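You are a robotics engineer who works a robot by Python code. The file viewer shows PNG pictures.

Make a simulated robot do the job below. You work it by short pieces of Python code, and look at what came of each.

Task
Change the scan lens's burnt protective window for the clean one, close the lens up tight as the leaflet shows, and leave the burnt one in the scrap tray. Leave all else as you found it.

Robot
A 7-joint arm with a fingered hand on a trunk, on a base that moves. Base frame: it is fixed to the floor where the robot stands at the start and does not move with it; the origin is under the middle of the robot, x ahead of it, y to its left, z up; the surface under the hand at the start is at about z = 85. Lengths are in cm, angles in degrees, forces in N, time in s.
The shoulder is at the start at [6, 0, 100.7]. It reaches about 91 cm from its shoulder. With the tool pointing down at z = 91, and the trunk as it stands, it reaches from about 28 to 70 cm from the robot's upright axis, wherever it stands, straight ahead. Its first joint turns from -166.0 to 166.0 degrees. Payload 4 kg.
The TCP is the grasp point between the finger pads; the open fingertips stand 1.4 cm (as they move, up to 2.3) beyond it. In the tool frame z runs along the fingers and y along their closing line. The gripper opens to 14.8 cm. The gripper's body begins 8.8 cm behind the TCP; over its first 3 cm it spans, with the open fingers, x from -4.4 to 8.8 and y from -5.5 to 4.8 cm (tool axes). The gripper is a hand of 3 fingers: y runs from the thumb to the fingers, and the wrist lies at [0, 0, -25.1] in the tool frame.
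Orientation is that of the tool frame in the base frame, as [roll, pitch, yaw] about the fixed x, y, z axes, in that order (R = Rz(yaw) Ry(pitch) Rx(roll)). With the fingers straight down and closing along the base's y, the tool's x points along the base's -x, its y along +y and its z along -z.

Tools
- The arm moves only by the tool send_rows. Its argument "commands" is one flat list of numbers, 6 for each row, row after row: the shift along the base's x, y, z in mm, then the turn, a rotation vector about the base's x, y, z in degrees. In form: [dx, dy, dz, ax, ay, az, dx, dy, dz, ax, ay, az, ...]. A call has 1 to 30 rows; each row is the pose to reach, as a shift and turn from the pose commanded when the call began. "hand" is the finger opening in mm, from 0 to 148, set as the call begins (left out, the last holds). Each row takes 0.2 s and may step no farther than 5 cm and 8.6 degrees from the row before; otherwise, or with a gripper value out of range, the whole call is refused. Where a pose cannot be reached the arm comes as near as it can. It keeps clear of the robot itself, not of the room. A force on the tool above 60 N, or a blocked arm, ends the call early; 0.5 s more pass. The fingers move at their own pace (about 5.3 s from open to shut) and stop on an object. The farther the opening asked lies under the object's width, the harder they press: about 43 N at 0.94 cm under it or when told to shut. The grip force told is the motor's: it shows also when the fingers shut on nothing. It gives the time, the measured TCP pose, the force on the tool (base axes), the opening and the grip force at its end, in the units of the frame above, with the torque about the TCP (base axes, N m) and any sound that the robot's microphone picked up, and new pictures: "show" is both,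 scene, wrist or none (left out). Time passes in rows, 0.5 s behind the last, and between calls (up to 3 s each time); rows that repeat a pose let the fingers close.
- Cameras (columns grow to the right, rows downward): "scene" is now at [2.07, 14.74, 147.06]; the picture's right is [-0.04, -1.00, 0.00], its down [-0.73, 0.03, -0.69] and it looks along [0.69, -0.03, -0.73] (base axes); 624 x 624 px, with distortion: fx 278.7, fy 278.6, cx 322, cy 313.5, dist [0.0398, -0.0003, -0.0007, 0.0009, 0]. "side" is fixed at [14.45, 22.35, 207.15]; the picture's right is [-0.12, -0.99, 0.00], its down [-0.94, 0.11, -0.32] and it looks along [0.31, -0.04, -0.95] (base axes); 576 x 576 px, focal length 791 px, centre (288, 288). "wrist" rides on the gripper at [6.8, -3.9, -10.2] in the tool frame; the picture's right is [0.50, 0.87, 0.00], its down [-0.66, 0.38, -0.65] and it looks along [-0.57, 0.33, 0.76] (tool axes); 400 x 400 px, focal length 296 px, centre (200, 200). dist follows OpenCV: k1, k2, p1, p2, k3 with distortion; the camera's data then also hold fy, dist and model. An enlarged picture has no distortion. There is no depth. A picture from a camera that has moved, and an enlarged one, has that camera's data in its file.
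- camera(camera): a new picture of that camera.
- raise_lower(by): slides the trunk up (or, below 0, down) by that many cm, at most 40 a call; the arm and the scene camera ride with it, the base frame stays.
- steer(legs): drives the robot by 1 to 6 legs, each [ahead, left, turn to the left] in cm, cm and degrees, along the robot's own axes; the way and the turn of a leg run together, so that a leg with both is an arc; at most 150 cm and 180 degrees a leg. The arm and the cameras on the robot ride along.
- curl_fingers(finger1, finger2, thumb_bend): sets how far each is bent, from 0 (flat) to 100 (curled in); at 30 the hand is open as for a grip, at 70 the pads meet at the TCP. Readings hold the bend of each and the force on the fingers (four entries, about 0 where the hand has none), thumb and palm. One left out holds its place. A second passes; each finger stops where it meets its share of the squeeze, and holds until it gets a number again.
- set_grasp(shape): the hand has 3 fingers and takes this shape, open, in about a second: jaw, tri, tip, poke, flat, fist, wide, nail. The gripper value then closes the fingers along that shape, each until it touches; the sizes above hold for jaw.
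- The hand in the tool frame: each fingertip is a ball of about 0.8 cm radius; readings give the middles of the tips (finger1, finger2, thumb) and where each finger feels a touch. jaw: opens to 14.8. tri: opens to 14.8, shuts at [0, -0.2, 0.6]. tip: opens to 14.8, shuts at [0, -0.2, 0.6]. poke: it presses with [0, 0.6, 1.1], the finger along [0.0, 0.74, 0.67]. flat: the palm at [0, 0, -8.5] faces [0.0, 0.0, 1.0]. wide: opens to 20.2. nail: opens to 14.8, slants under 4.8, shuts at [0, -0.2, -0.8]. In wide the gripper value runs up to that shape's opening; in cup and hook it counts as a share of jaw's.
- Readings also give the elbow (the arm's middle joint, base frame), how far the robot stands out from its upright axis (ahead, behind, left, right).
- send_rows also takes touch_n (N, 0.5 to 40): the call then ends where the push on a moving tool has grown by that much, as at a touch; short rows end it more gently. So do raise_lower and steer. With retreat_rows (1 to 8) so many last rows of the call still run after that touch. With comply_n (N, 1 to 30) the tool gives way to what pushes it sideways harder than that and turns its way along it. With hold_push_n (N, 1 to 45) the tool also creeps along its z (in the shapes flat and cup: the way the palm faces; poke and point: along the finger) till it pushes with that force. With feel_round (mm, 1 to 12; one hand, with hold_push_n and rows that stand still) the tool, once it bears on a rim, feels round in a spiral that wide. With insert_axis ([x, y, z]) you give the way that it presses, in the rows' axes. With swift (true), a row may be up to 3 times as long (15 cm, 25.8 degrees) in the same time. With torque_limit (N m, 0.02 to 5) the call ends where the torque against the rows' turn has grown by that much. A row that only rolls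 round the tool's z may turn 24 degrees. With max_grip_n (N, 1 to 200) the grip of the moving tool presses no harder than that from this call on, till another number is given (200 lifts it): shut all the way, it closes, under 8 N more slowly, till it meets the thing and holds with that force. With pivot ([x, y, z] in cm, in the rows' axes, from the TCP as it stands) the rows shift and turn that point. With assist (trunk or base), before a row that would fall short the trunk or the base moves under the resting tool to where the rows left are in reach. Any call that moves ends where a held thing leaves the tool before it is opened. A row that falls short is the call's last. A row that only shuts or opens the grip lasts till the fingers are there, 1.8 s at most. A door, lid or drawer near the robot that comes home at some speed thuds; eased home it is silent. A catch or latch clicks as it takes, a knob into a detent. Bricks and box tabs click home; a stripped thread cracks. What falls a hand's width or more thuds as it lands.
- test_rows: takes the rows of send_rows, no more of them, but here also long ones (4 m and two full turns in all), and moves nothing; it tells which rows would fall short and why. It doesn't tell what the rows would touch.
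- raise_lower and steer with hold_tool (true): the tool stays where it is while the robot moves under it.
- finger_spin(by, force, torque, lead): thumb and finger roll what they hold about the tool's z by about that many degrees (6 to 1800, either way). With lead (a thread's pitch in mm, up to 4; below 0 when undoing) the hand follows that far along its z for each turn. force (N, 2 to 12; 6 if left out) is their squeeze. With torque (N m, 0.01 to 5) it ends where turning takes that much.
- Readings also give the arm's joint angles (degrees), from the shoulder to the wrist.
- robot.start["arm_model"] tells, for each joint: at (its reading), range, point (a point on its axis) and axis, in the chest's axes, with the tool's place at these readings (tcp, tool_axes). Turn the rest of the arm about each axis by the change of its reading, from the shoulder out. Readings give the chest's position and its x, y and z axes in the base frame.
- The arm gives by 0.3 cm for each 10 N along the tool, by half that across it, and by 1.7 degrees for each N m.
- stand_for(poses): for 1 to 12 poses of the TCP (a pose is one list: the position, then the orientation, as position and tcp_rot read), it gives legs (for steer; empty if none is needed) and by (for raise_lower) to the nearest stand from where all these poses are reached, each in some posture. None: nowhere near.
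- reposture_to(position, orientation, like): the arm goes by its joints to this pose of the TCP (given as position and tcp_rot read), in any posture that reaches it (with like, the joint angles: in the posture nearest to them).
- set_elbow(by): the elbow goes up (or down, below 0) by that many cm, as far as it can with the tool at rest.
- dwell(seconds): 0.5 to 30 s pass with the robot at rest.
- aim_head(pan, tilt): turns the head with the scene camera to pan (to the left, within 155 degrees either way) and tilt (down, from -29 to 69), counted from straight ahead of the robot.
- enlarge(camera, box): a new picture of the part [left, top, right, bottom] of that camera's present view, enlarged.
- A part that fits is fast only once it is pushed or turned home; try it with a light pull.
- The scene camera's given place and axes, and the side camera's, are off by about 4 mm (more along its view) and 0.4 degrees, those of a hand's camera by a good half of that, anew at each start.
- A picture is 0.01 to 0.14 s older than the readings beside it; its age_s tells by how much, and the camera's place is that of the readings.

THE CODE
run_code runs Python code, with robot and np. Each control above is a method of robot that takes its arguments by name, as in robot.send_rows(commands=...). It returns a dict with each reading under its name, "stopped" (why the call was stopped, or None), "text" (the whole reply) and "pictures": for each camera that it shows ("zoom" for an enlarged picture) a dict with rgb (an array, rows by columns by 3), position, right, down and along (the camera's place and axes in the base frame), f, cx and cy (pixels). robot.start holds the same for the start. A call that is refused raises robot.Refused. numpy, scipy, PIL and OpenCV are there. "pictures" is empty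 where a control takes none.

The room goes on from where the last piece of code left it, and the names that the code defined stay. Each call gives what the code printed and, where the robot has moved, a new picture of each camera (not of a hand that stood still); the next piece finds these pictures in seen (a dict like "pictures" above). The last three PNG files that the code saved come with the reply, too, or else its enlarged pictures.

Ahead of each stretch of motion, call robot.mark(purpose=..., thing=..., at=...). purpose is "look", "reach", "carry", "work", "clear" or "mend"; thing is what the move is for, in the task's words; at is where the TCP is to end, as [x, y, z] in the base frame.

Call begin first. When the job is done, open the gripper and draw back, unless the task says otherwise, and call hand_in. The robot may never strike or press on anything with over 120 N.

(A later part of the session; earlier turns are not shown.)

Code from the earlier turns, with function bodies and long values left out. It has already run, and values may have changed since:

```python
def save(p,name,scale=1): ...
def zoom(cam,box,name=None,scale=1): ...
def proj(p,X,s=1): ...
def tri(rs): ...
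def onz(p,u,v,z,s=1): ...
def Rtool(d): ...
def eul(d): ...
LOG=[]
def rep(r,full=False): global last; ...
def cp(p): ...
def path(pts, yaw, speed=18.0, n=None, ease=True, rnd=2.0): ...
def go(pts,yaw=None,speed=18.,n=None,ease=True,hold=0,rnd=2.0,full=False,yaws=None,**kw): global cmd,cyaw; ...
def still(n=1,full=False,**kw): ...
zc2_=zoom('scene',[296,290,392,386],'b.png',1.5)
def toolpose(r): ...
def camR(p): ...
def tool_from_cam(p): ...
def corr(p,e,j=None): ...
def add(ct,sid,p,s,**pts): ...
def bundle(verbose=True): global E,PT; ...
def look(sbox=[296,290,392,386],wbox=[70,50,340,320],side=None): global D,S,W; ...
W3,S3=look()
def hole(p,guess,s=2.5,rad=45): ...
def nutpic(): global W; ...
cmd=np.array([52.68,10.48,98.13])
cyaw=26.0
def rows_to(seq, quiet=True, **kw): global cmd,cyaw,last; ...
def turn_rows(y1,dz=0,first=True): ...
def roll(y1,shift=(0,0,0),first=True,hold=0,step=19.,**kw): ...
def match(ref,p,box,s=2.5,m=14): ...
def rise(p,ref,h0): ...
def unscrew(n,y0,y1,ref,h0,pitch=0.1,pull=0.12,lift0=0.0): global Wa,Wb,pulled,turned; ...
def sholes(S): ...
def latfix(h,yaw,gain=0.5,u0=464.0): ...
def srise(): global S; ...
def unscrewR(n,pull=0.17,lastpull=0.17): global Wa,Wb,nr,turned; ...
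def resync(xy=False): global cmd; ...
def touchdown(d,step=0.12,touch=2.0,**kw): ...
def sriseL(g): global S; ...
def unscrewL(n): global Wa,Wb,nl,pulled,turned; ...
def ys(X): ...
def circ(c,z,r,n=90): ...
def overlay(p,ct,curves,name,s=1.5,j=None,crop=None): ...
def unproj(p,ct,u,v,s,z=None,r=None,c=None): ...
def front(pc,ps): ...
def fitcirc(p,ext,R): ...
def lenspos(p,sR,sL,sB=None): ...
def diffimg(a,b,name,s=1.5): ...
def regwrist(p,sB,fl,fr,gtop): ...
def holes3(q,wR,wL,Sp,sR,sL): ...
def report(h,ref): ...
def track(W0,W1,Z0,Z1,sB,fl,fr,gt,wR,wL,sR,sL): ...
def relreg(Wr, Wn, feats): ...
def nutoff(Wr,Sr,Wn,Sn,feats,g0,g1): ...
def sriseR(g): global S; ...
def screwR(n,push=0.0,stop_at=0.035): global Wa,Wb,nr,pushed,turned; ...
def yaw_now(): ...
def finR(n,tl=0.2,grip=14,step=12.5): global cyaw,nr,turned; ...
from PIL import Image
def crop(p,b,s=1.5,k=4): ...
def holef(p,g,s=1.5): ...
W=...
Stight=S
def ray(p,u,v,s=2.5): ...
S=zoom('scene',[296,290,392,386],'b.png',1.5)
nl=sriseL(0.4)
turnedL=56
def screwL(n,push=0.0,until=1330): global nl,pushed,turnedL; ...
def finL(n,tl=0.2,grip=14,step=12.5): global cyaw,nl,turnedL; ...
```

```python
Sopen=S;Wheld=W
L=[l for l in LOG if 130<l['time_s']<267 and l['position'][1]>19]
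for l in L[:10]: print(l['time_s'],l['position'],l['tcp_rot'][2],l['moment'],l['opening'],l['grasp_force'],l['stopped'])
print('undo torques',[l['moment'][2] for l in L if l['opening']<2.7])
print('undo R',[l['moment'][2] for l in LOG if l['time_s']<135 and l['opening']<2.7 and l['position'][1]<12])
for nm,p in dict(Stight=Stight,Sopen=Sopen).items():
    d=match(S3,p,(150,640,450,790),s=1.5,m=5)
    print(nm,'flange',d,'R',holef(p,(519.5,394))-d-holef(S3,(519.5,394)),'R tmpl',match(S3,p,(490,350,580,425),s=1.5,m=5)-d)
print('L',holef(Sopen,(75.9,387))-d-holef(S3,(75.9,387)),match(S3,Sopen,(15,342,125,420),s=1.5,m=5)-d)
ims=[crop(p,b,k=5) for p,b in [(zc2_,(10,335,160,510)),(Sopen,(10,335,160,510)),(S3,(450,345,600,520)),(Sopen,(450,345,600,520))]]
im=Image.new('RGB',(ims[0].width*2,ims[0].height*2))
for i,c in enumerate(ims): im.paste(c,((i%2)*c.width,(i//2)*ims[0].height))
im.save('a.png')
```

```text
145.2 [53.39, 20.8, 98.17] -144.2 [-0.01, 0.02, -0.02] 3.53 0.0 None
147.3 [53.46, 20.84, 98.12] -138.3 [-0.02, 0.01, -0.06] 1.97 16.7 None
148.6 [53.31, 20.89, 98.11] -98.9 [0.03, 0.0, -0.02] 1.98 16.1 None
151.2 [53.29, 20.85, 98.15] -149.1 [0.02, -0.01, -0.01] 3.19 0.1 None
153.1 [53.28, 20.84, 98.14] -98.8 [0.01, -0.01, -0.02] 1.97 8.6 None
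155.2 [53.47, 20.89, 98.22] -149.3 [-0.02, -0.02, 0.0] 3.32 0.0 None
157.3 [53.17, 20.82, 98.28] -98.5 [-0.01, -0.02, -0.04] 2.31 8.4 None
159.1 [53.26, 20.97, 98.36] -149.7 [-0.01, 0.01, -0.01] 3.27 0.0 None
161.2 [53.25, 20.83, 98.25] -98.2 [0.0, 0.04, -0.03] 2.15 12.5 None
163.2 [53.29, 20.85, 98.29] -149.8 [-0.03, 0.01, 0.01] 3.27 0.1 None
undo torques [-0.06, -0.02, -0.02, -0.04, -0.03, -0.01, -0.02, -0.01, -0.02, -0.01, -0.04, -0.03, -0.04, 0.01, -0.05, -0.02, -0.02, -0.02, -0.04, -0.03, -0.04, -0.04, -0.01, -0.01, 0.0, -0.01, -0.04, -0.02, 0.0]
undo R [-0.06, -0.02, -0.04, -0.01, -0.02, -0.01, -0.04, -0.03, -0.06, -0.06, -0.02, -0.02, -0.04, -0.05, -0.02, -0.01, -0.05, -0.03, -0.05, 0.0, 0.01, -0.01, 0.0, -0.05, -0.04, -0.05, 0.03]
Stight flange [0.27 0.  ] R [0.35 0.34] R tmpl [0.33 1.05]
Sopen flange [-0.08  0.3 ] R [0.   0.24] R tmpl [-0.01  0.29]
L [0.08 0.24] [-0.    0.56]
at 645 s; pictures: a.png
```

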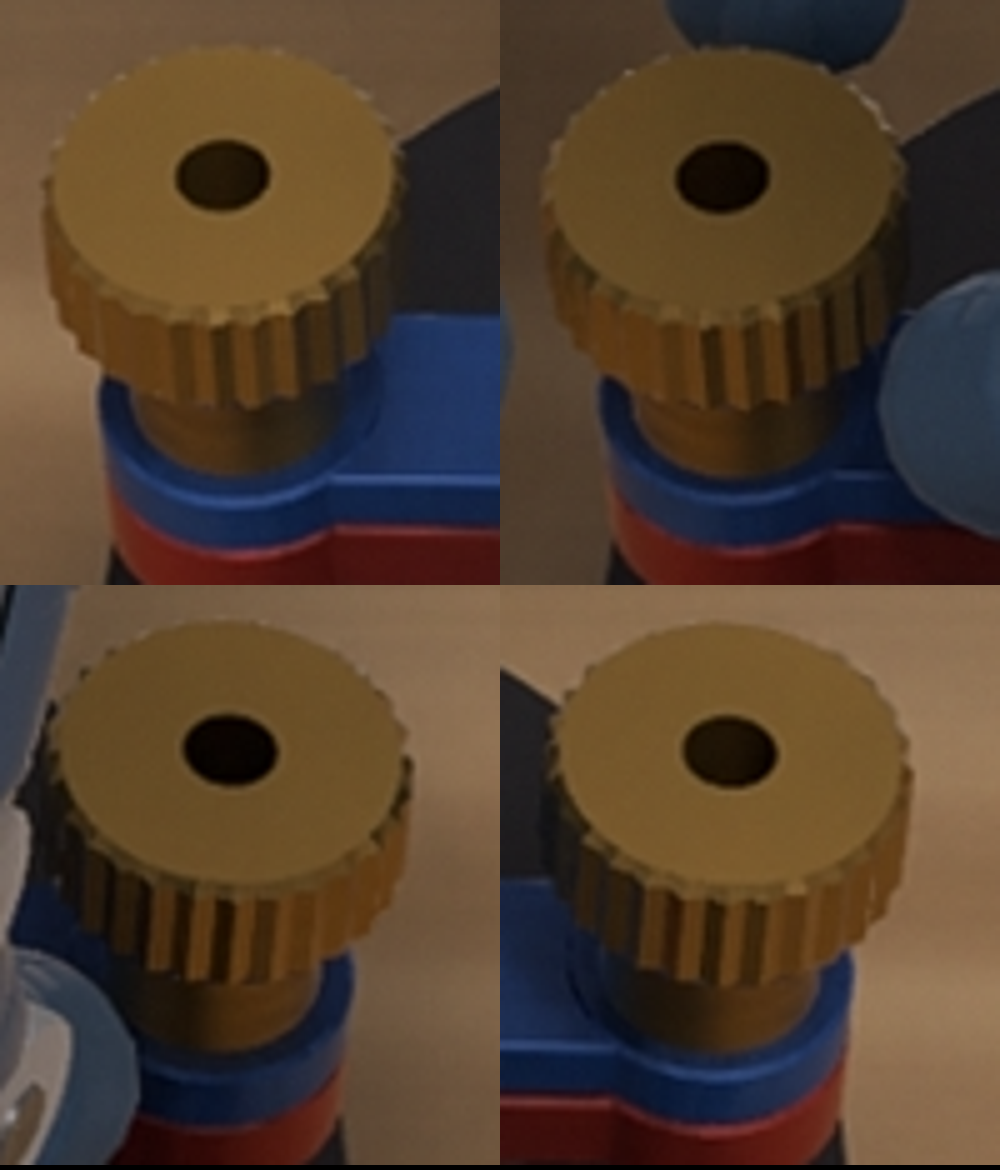

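```python
robot.mark(purpose='clear',thing='left thumb nut',at=[43,16,113])
p0=cmd.copy();y0=cyaw
seq=[(p0,y0),(p0+[0,0,0.5],y0+2),(p0+[0,0,1.7],y0+4),(p0+[0,0,3.6],y0+4),(p0+[-0.6,-0.2,6.2],y0+4),(p0+[-2.3,-1.0,8.9],y0+4),(p0+[-4.8,-2.2,11.2],y0+4),(p0+[-7.3,-3.4,13.0],y0+4),(p0+[-9.2,-4.3,14.1],y0+4),(np.array([43,16,113.]),y0+4)]
r=rows_to(seq,hand=33)
print(r['text'])
S=zoom('scene',[296,290,392,386],'a.png',1.5)
d=match(S3,S,(150,640,450,790),s=1.5,m=5)
print('R',holef(S,(519.5,394))-d-holef(S3,(519.5,394)),'L',holef(S,(75.9,387))-d-holef(S3,(75.9,387)))
zoom('scene',[190,200,410,420],'b.png',1.5)
diffimg(zc2_,S,'c.png',1.5)
```

```text
t648.5 pos[42.95, 16.09, 112.94] yaw-144.2 F[-0.1, -0.5, 0.0] M[-0.01, 0.0, 0.01] op3.41 ff[0.1, 0.0, 0.0]  
time_s: 648.5
position: [42.95, 16.09, 112.94]
tcp_rot: [-179.9, 0.1, -144.2]
contact_force: [-0.1, -0.5, 0.0]
moment: [-0.01, 0.0, 0.01]
opening: 3.41
grasp_force: 0.0
shape: tip
bend: [61.0, 61.0, 61.0]
finger forces: [0.1, 0.0, 0.0, 0.1, 0.0, 0.1]
fingertips: [[2.06, 1.21, 0.58], [-2.17, 1.3, 0.66], [0.01, -2.41, 0.59]]
joint angles: [-1.1, -11.0, 20.4, 100.4, 3.8, 89.9, -104.5]
elbow: [12.93, 4.55, 134.37]
joints allow a turn about the tool's z of: [250.0, -70.0]
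trunk travel left (down, up): [-44.2, 14.8]
robot x, y, heading: [10.11, 2.87, 0.2]
stands out: [38.0, 33.2, 32.9, 29.3]
chest position: [9.97, 3.01, 100.64]
chest axes: [[1.0, 0.0, 0.0], [0.0, 1.0, -0.0001], [0.0, 0.0001, 1.0]]
head pan, tilt: [-2.6, 46.7]
R [0.1  0.27] L [0.07 0.3 ]
at 649 s; pictures: scene, wrist, side, a.png, b.png, c.png
```

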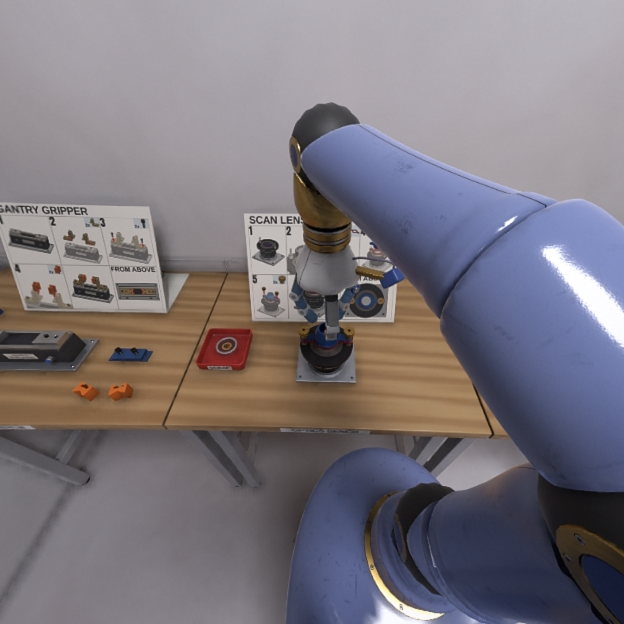

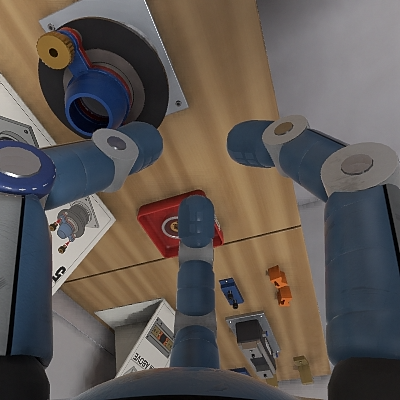

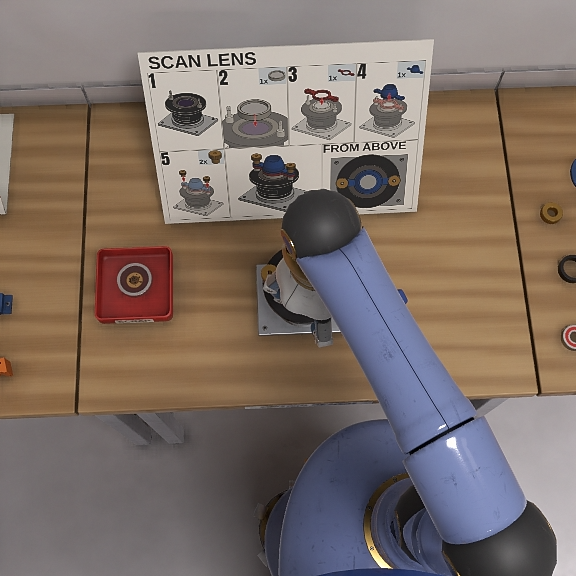

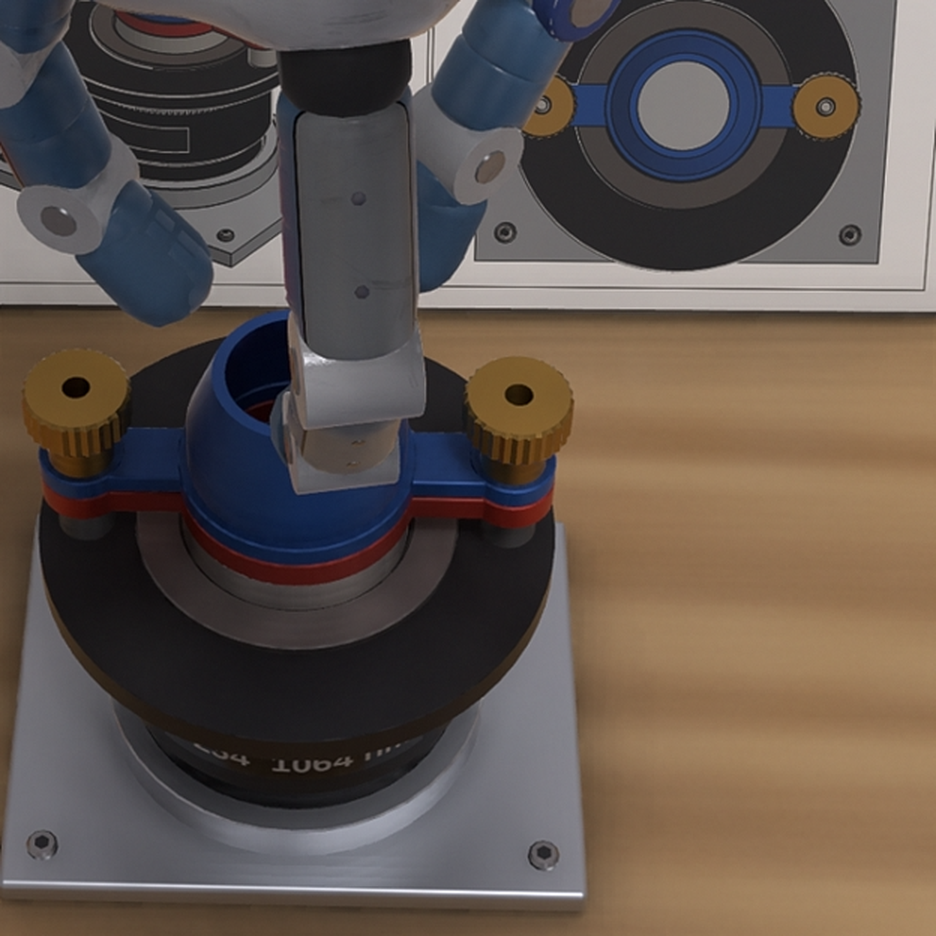

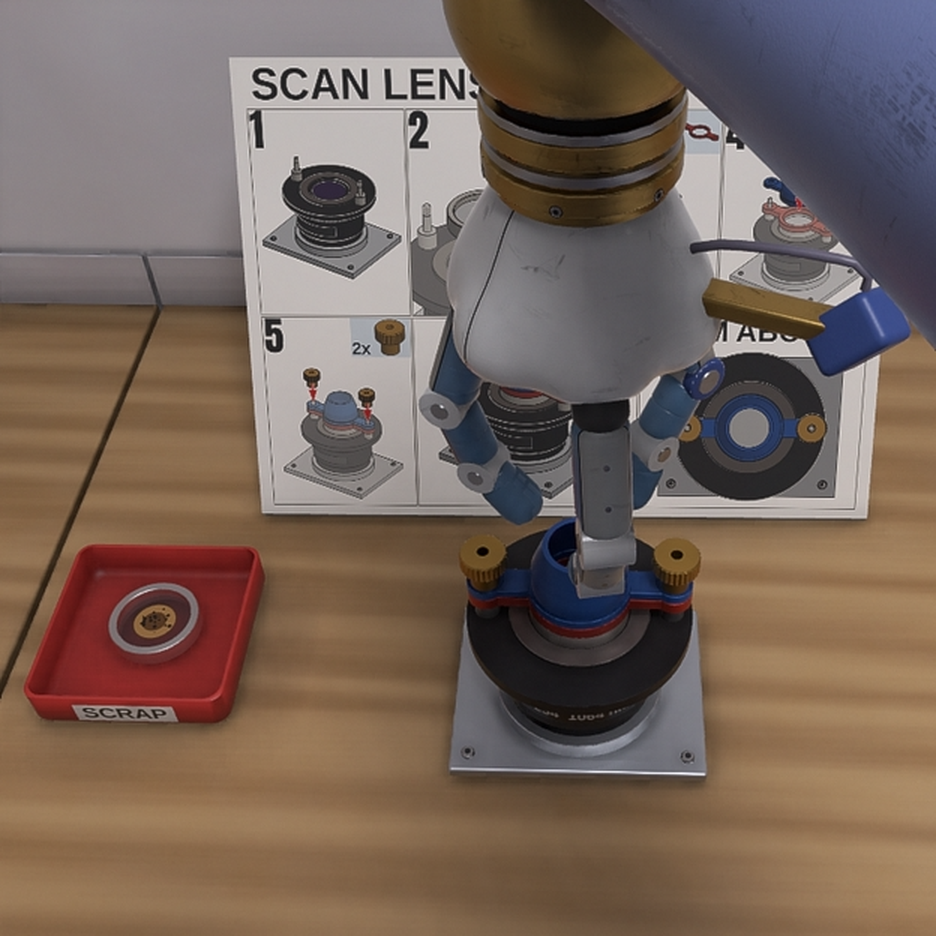

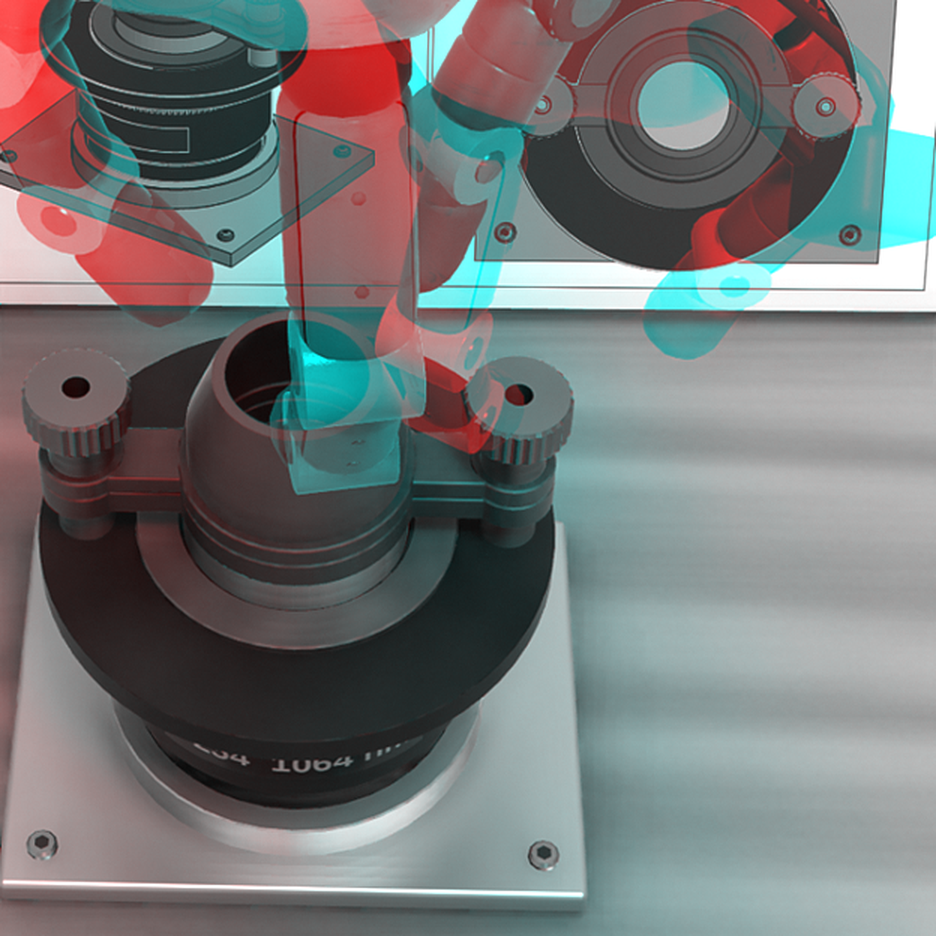

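```python
sd=robot.camera(camera='side')['pictures']['side']
diffimg(robot.start['pictures']['side'],sd,'a.png',1.5)
zoom('wrist',[20,0,190,170],'b.png',2)
print('max force',max(np.linalg.norm(l['contact_force']) for l in LOG),'sounds',[ (l['time_s'],[x for x in l['text'].split('\n') if 'sound' in x or 'hear' in x]) for l in LOG if 'sound' in l['text'] or 'hear' in l['text']])
```

```text
max force 5.954829972383762 sounds []
at 649 s; pictures: a.png, b.png
```

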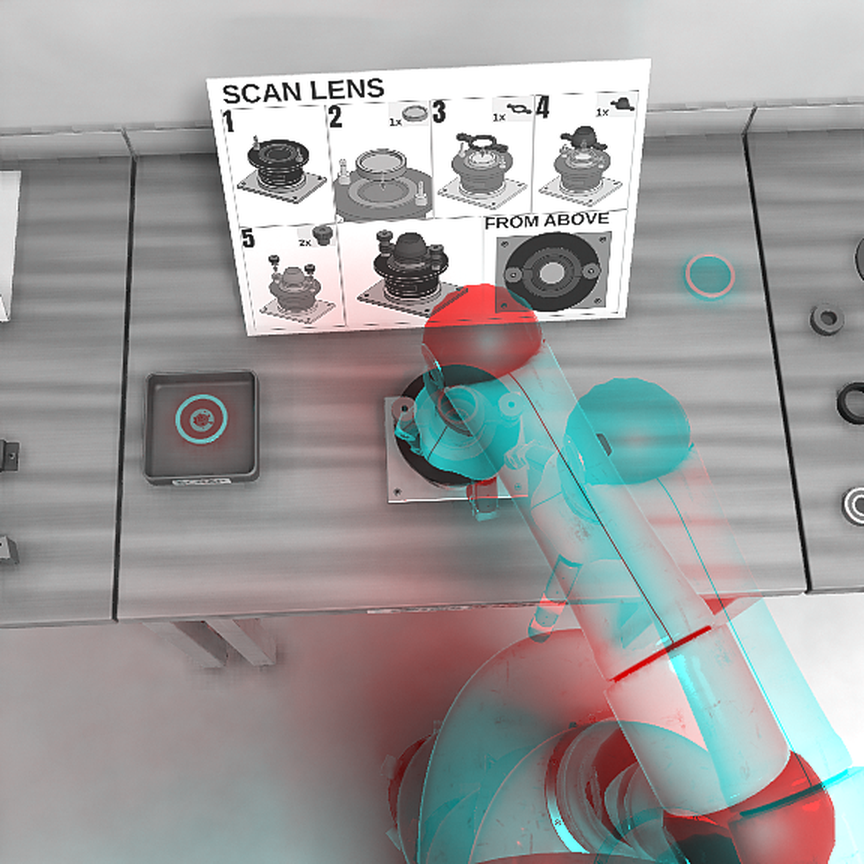

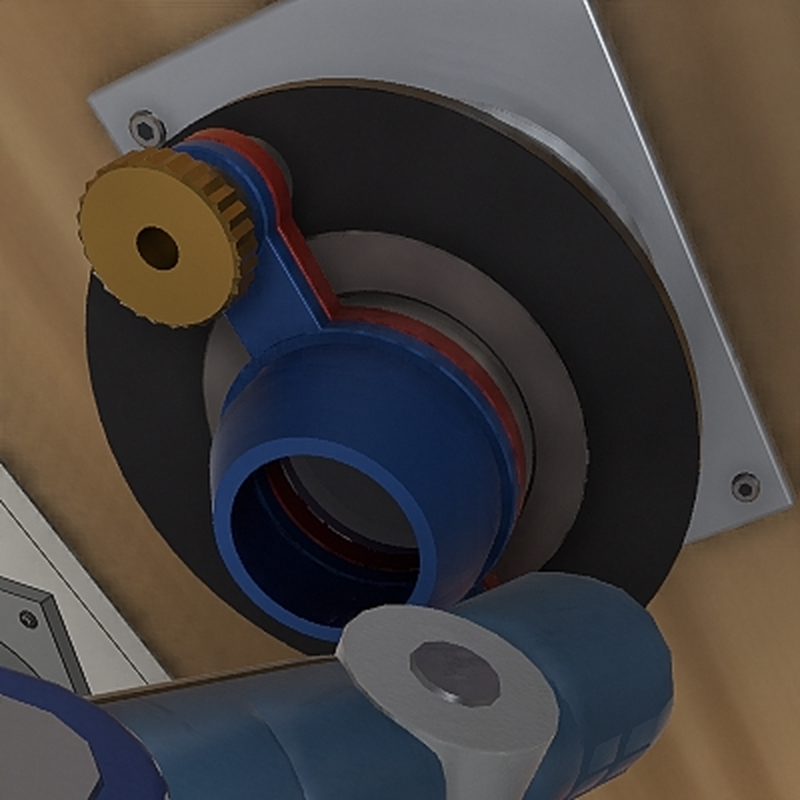

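Request:
hand_in()

```text
Handed in.
```

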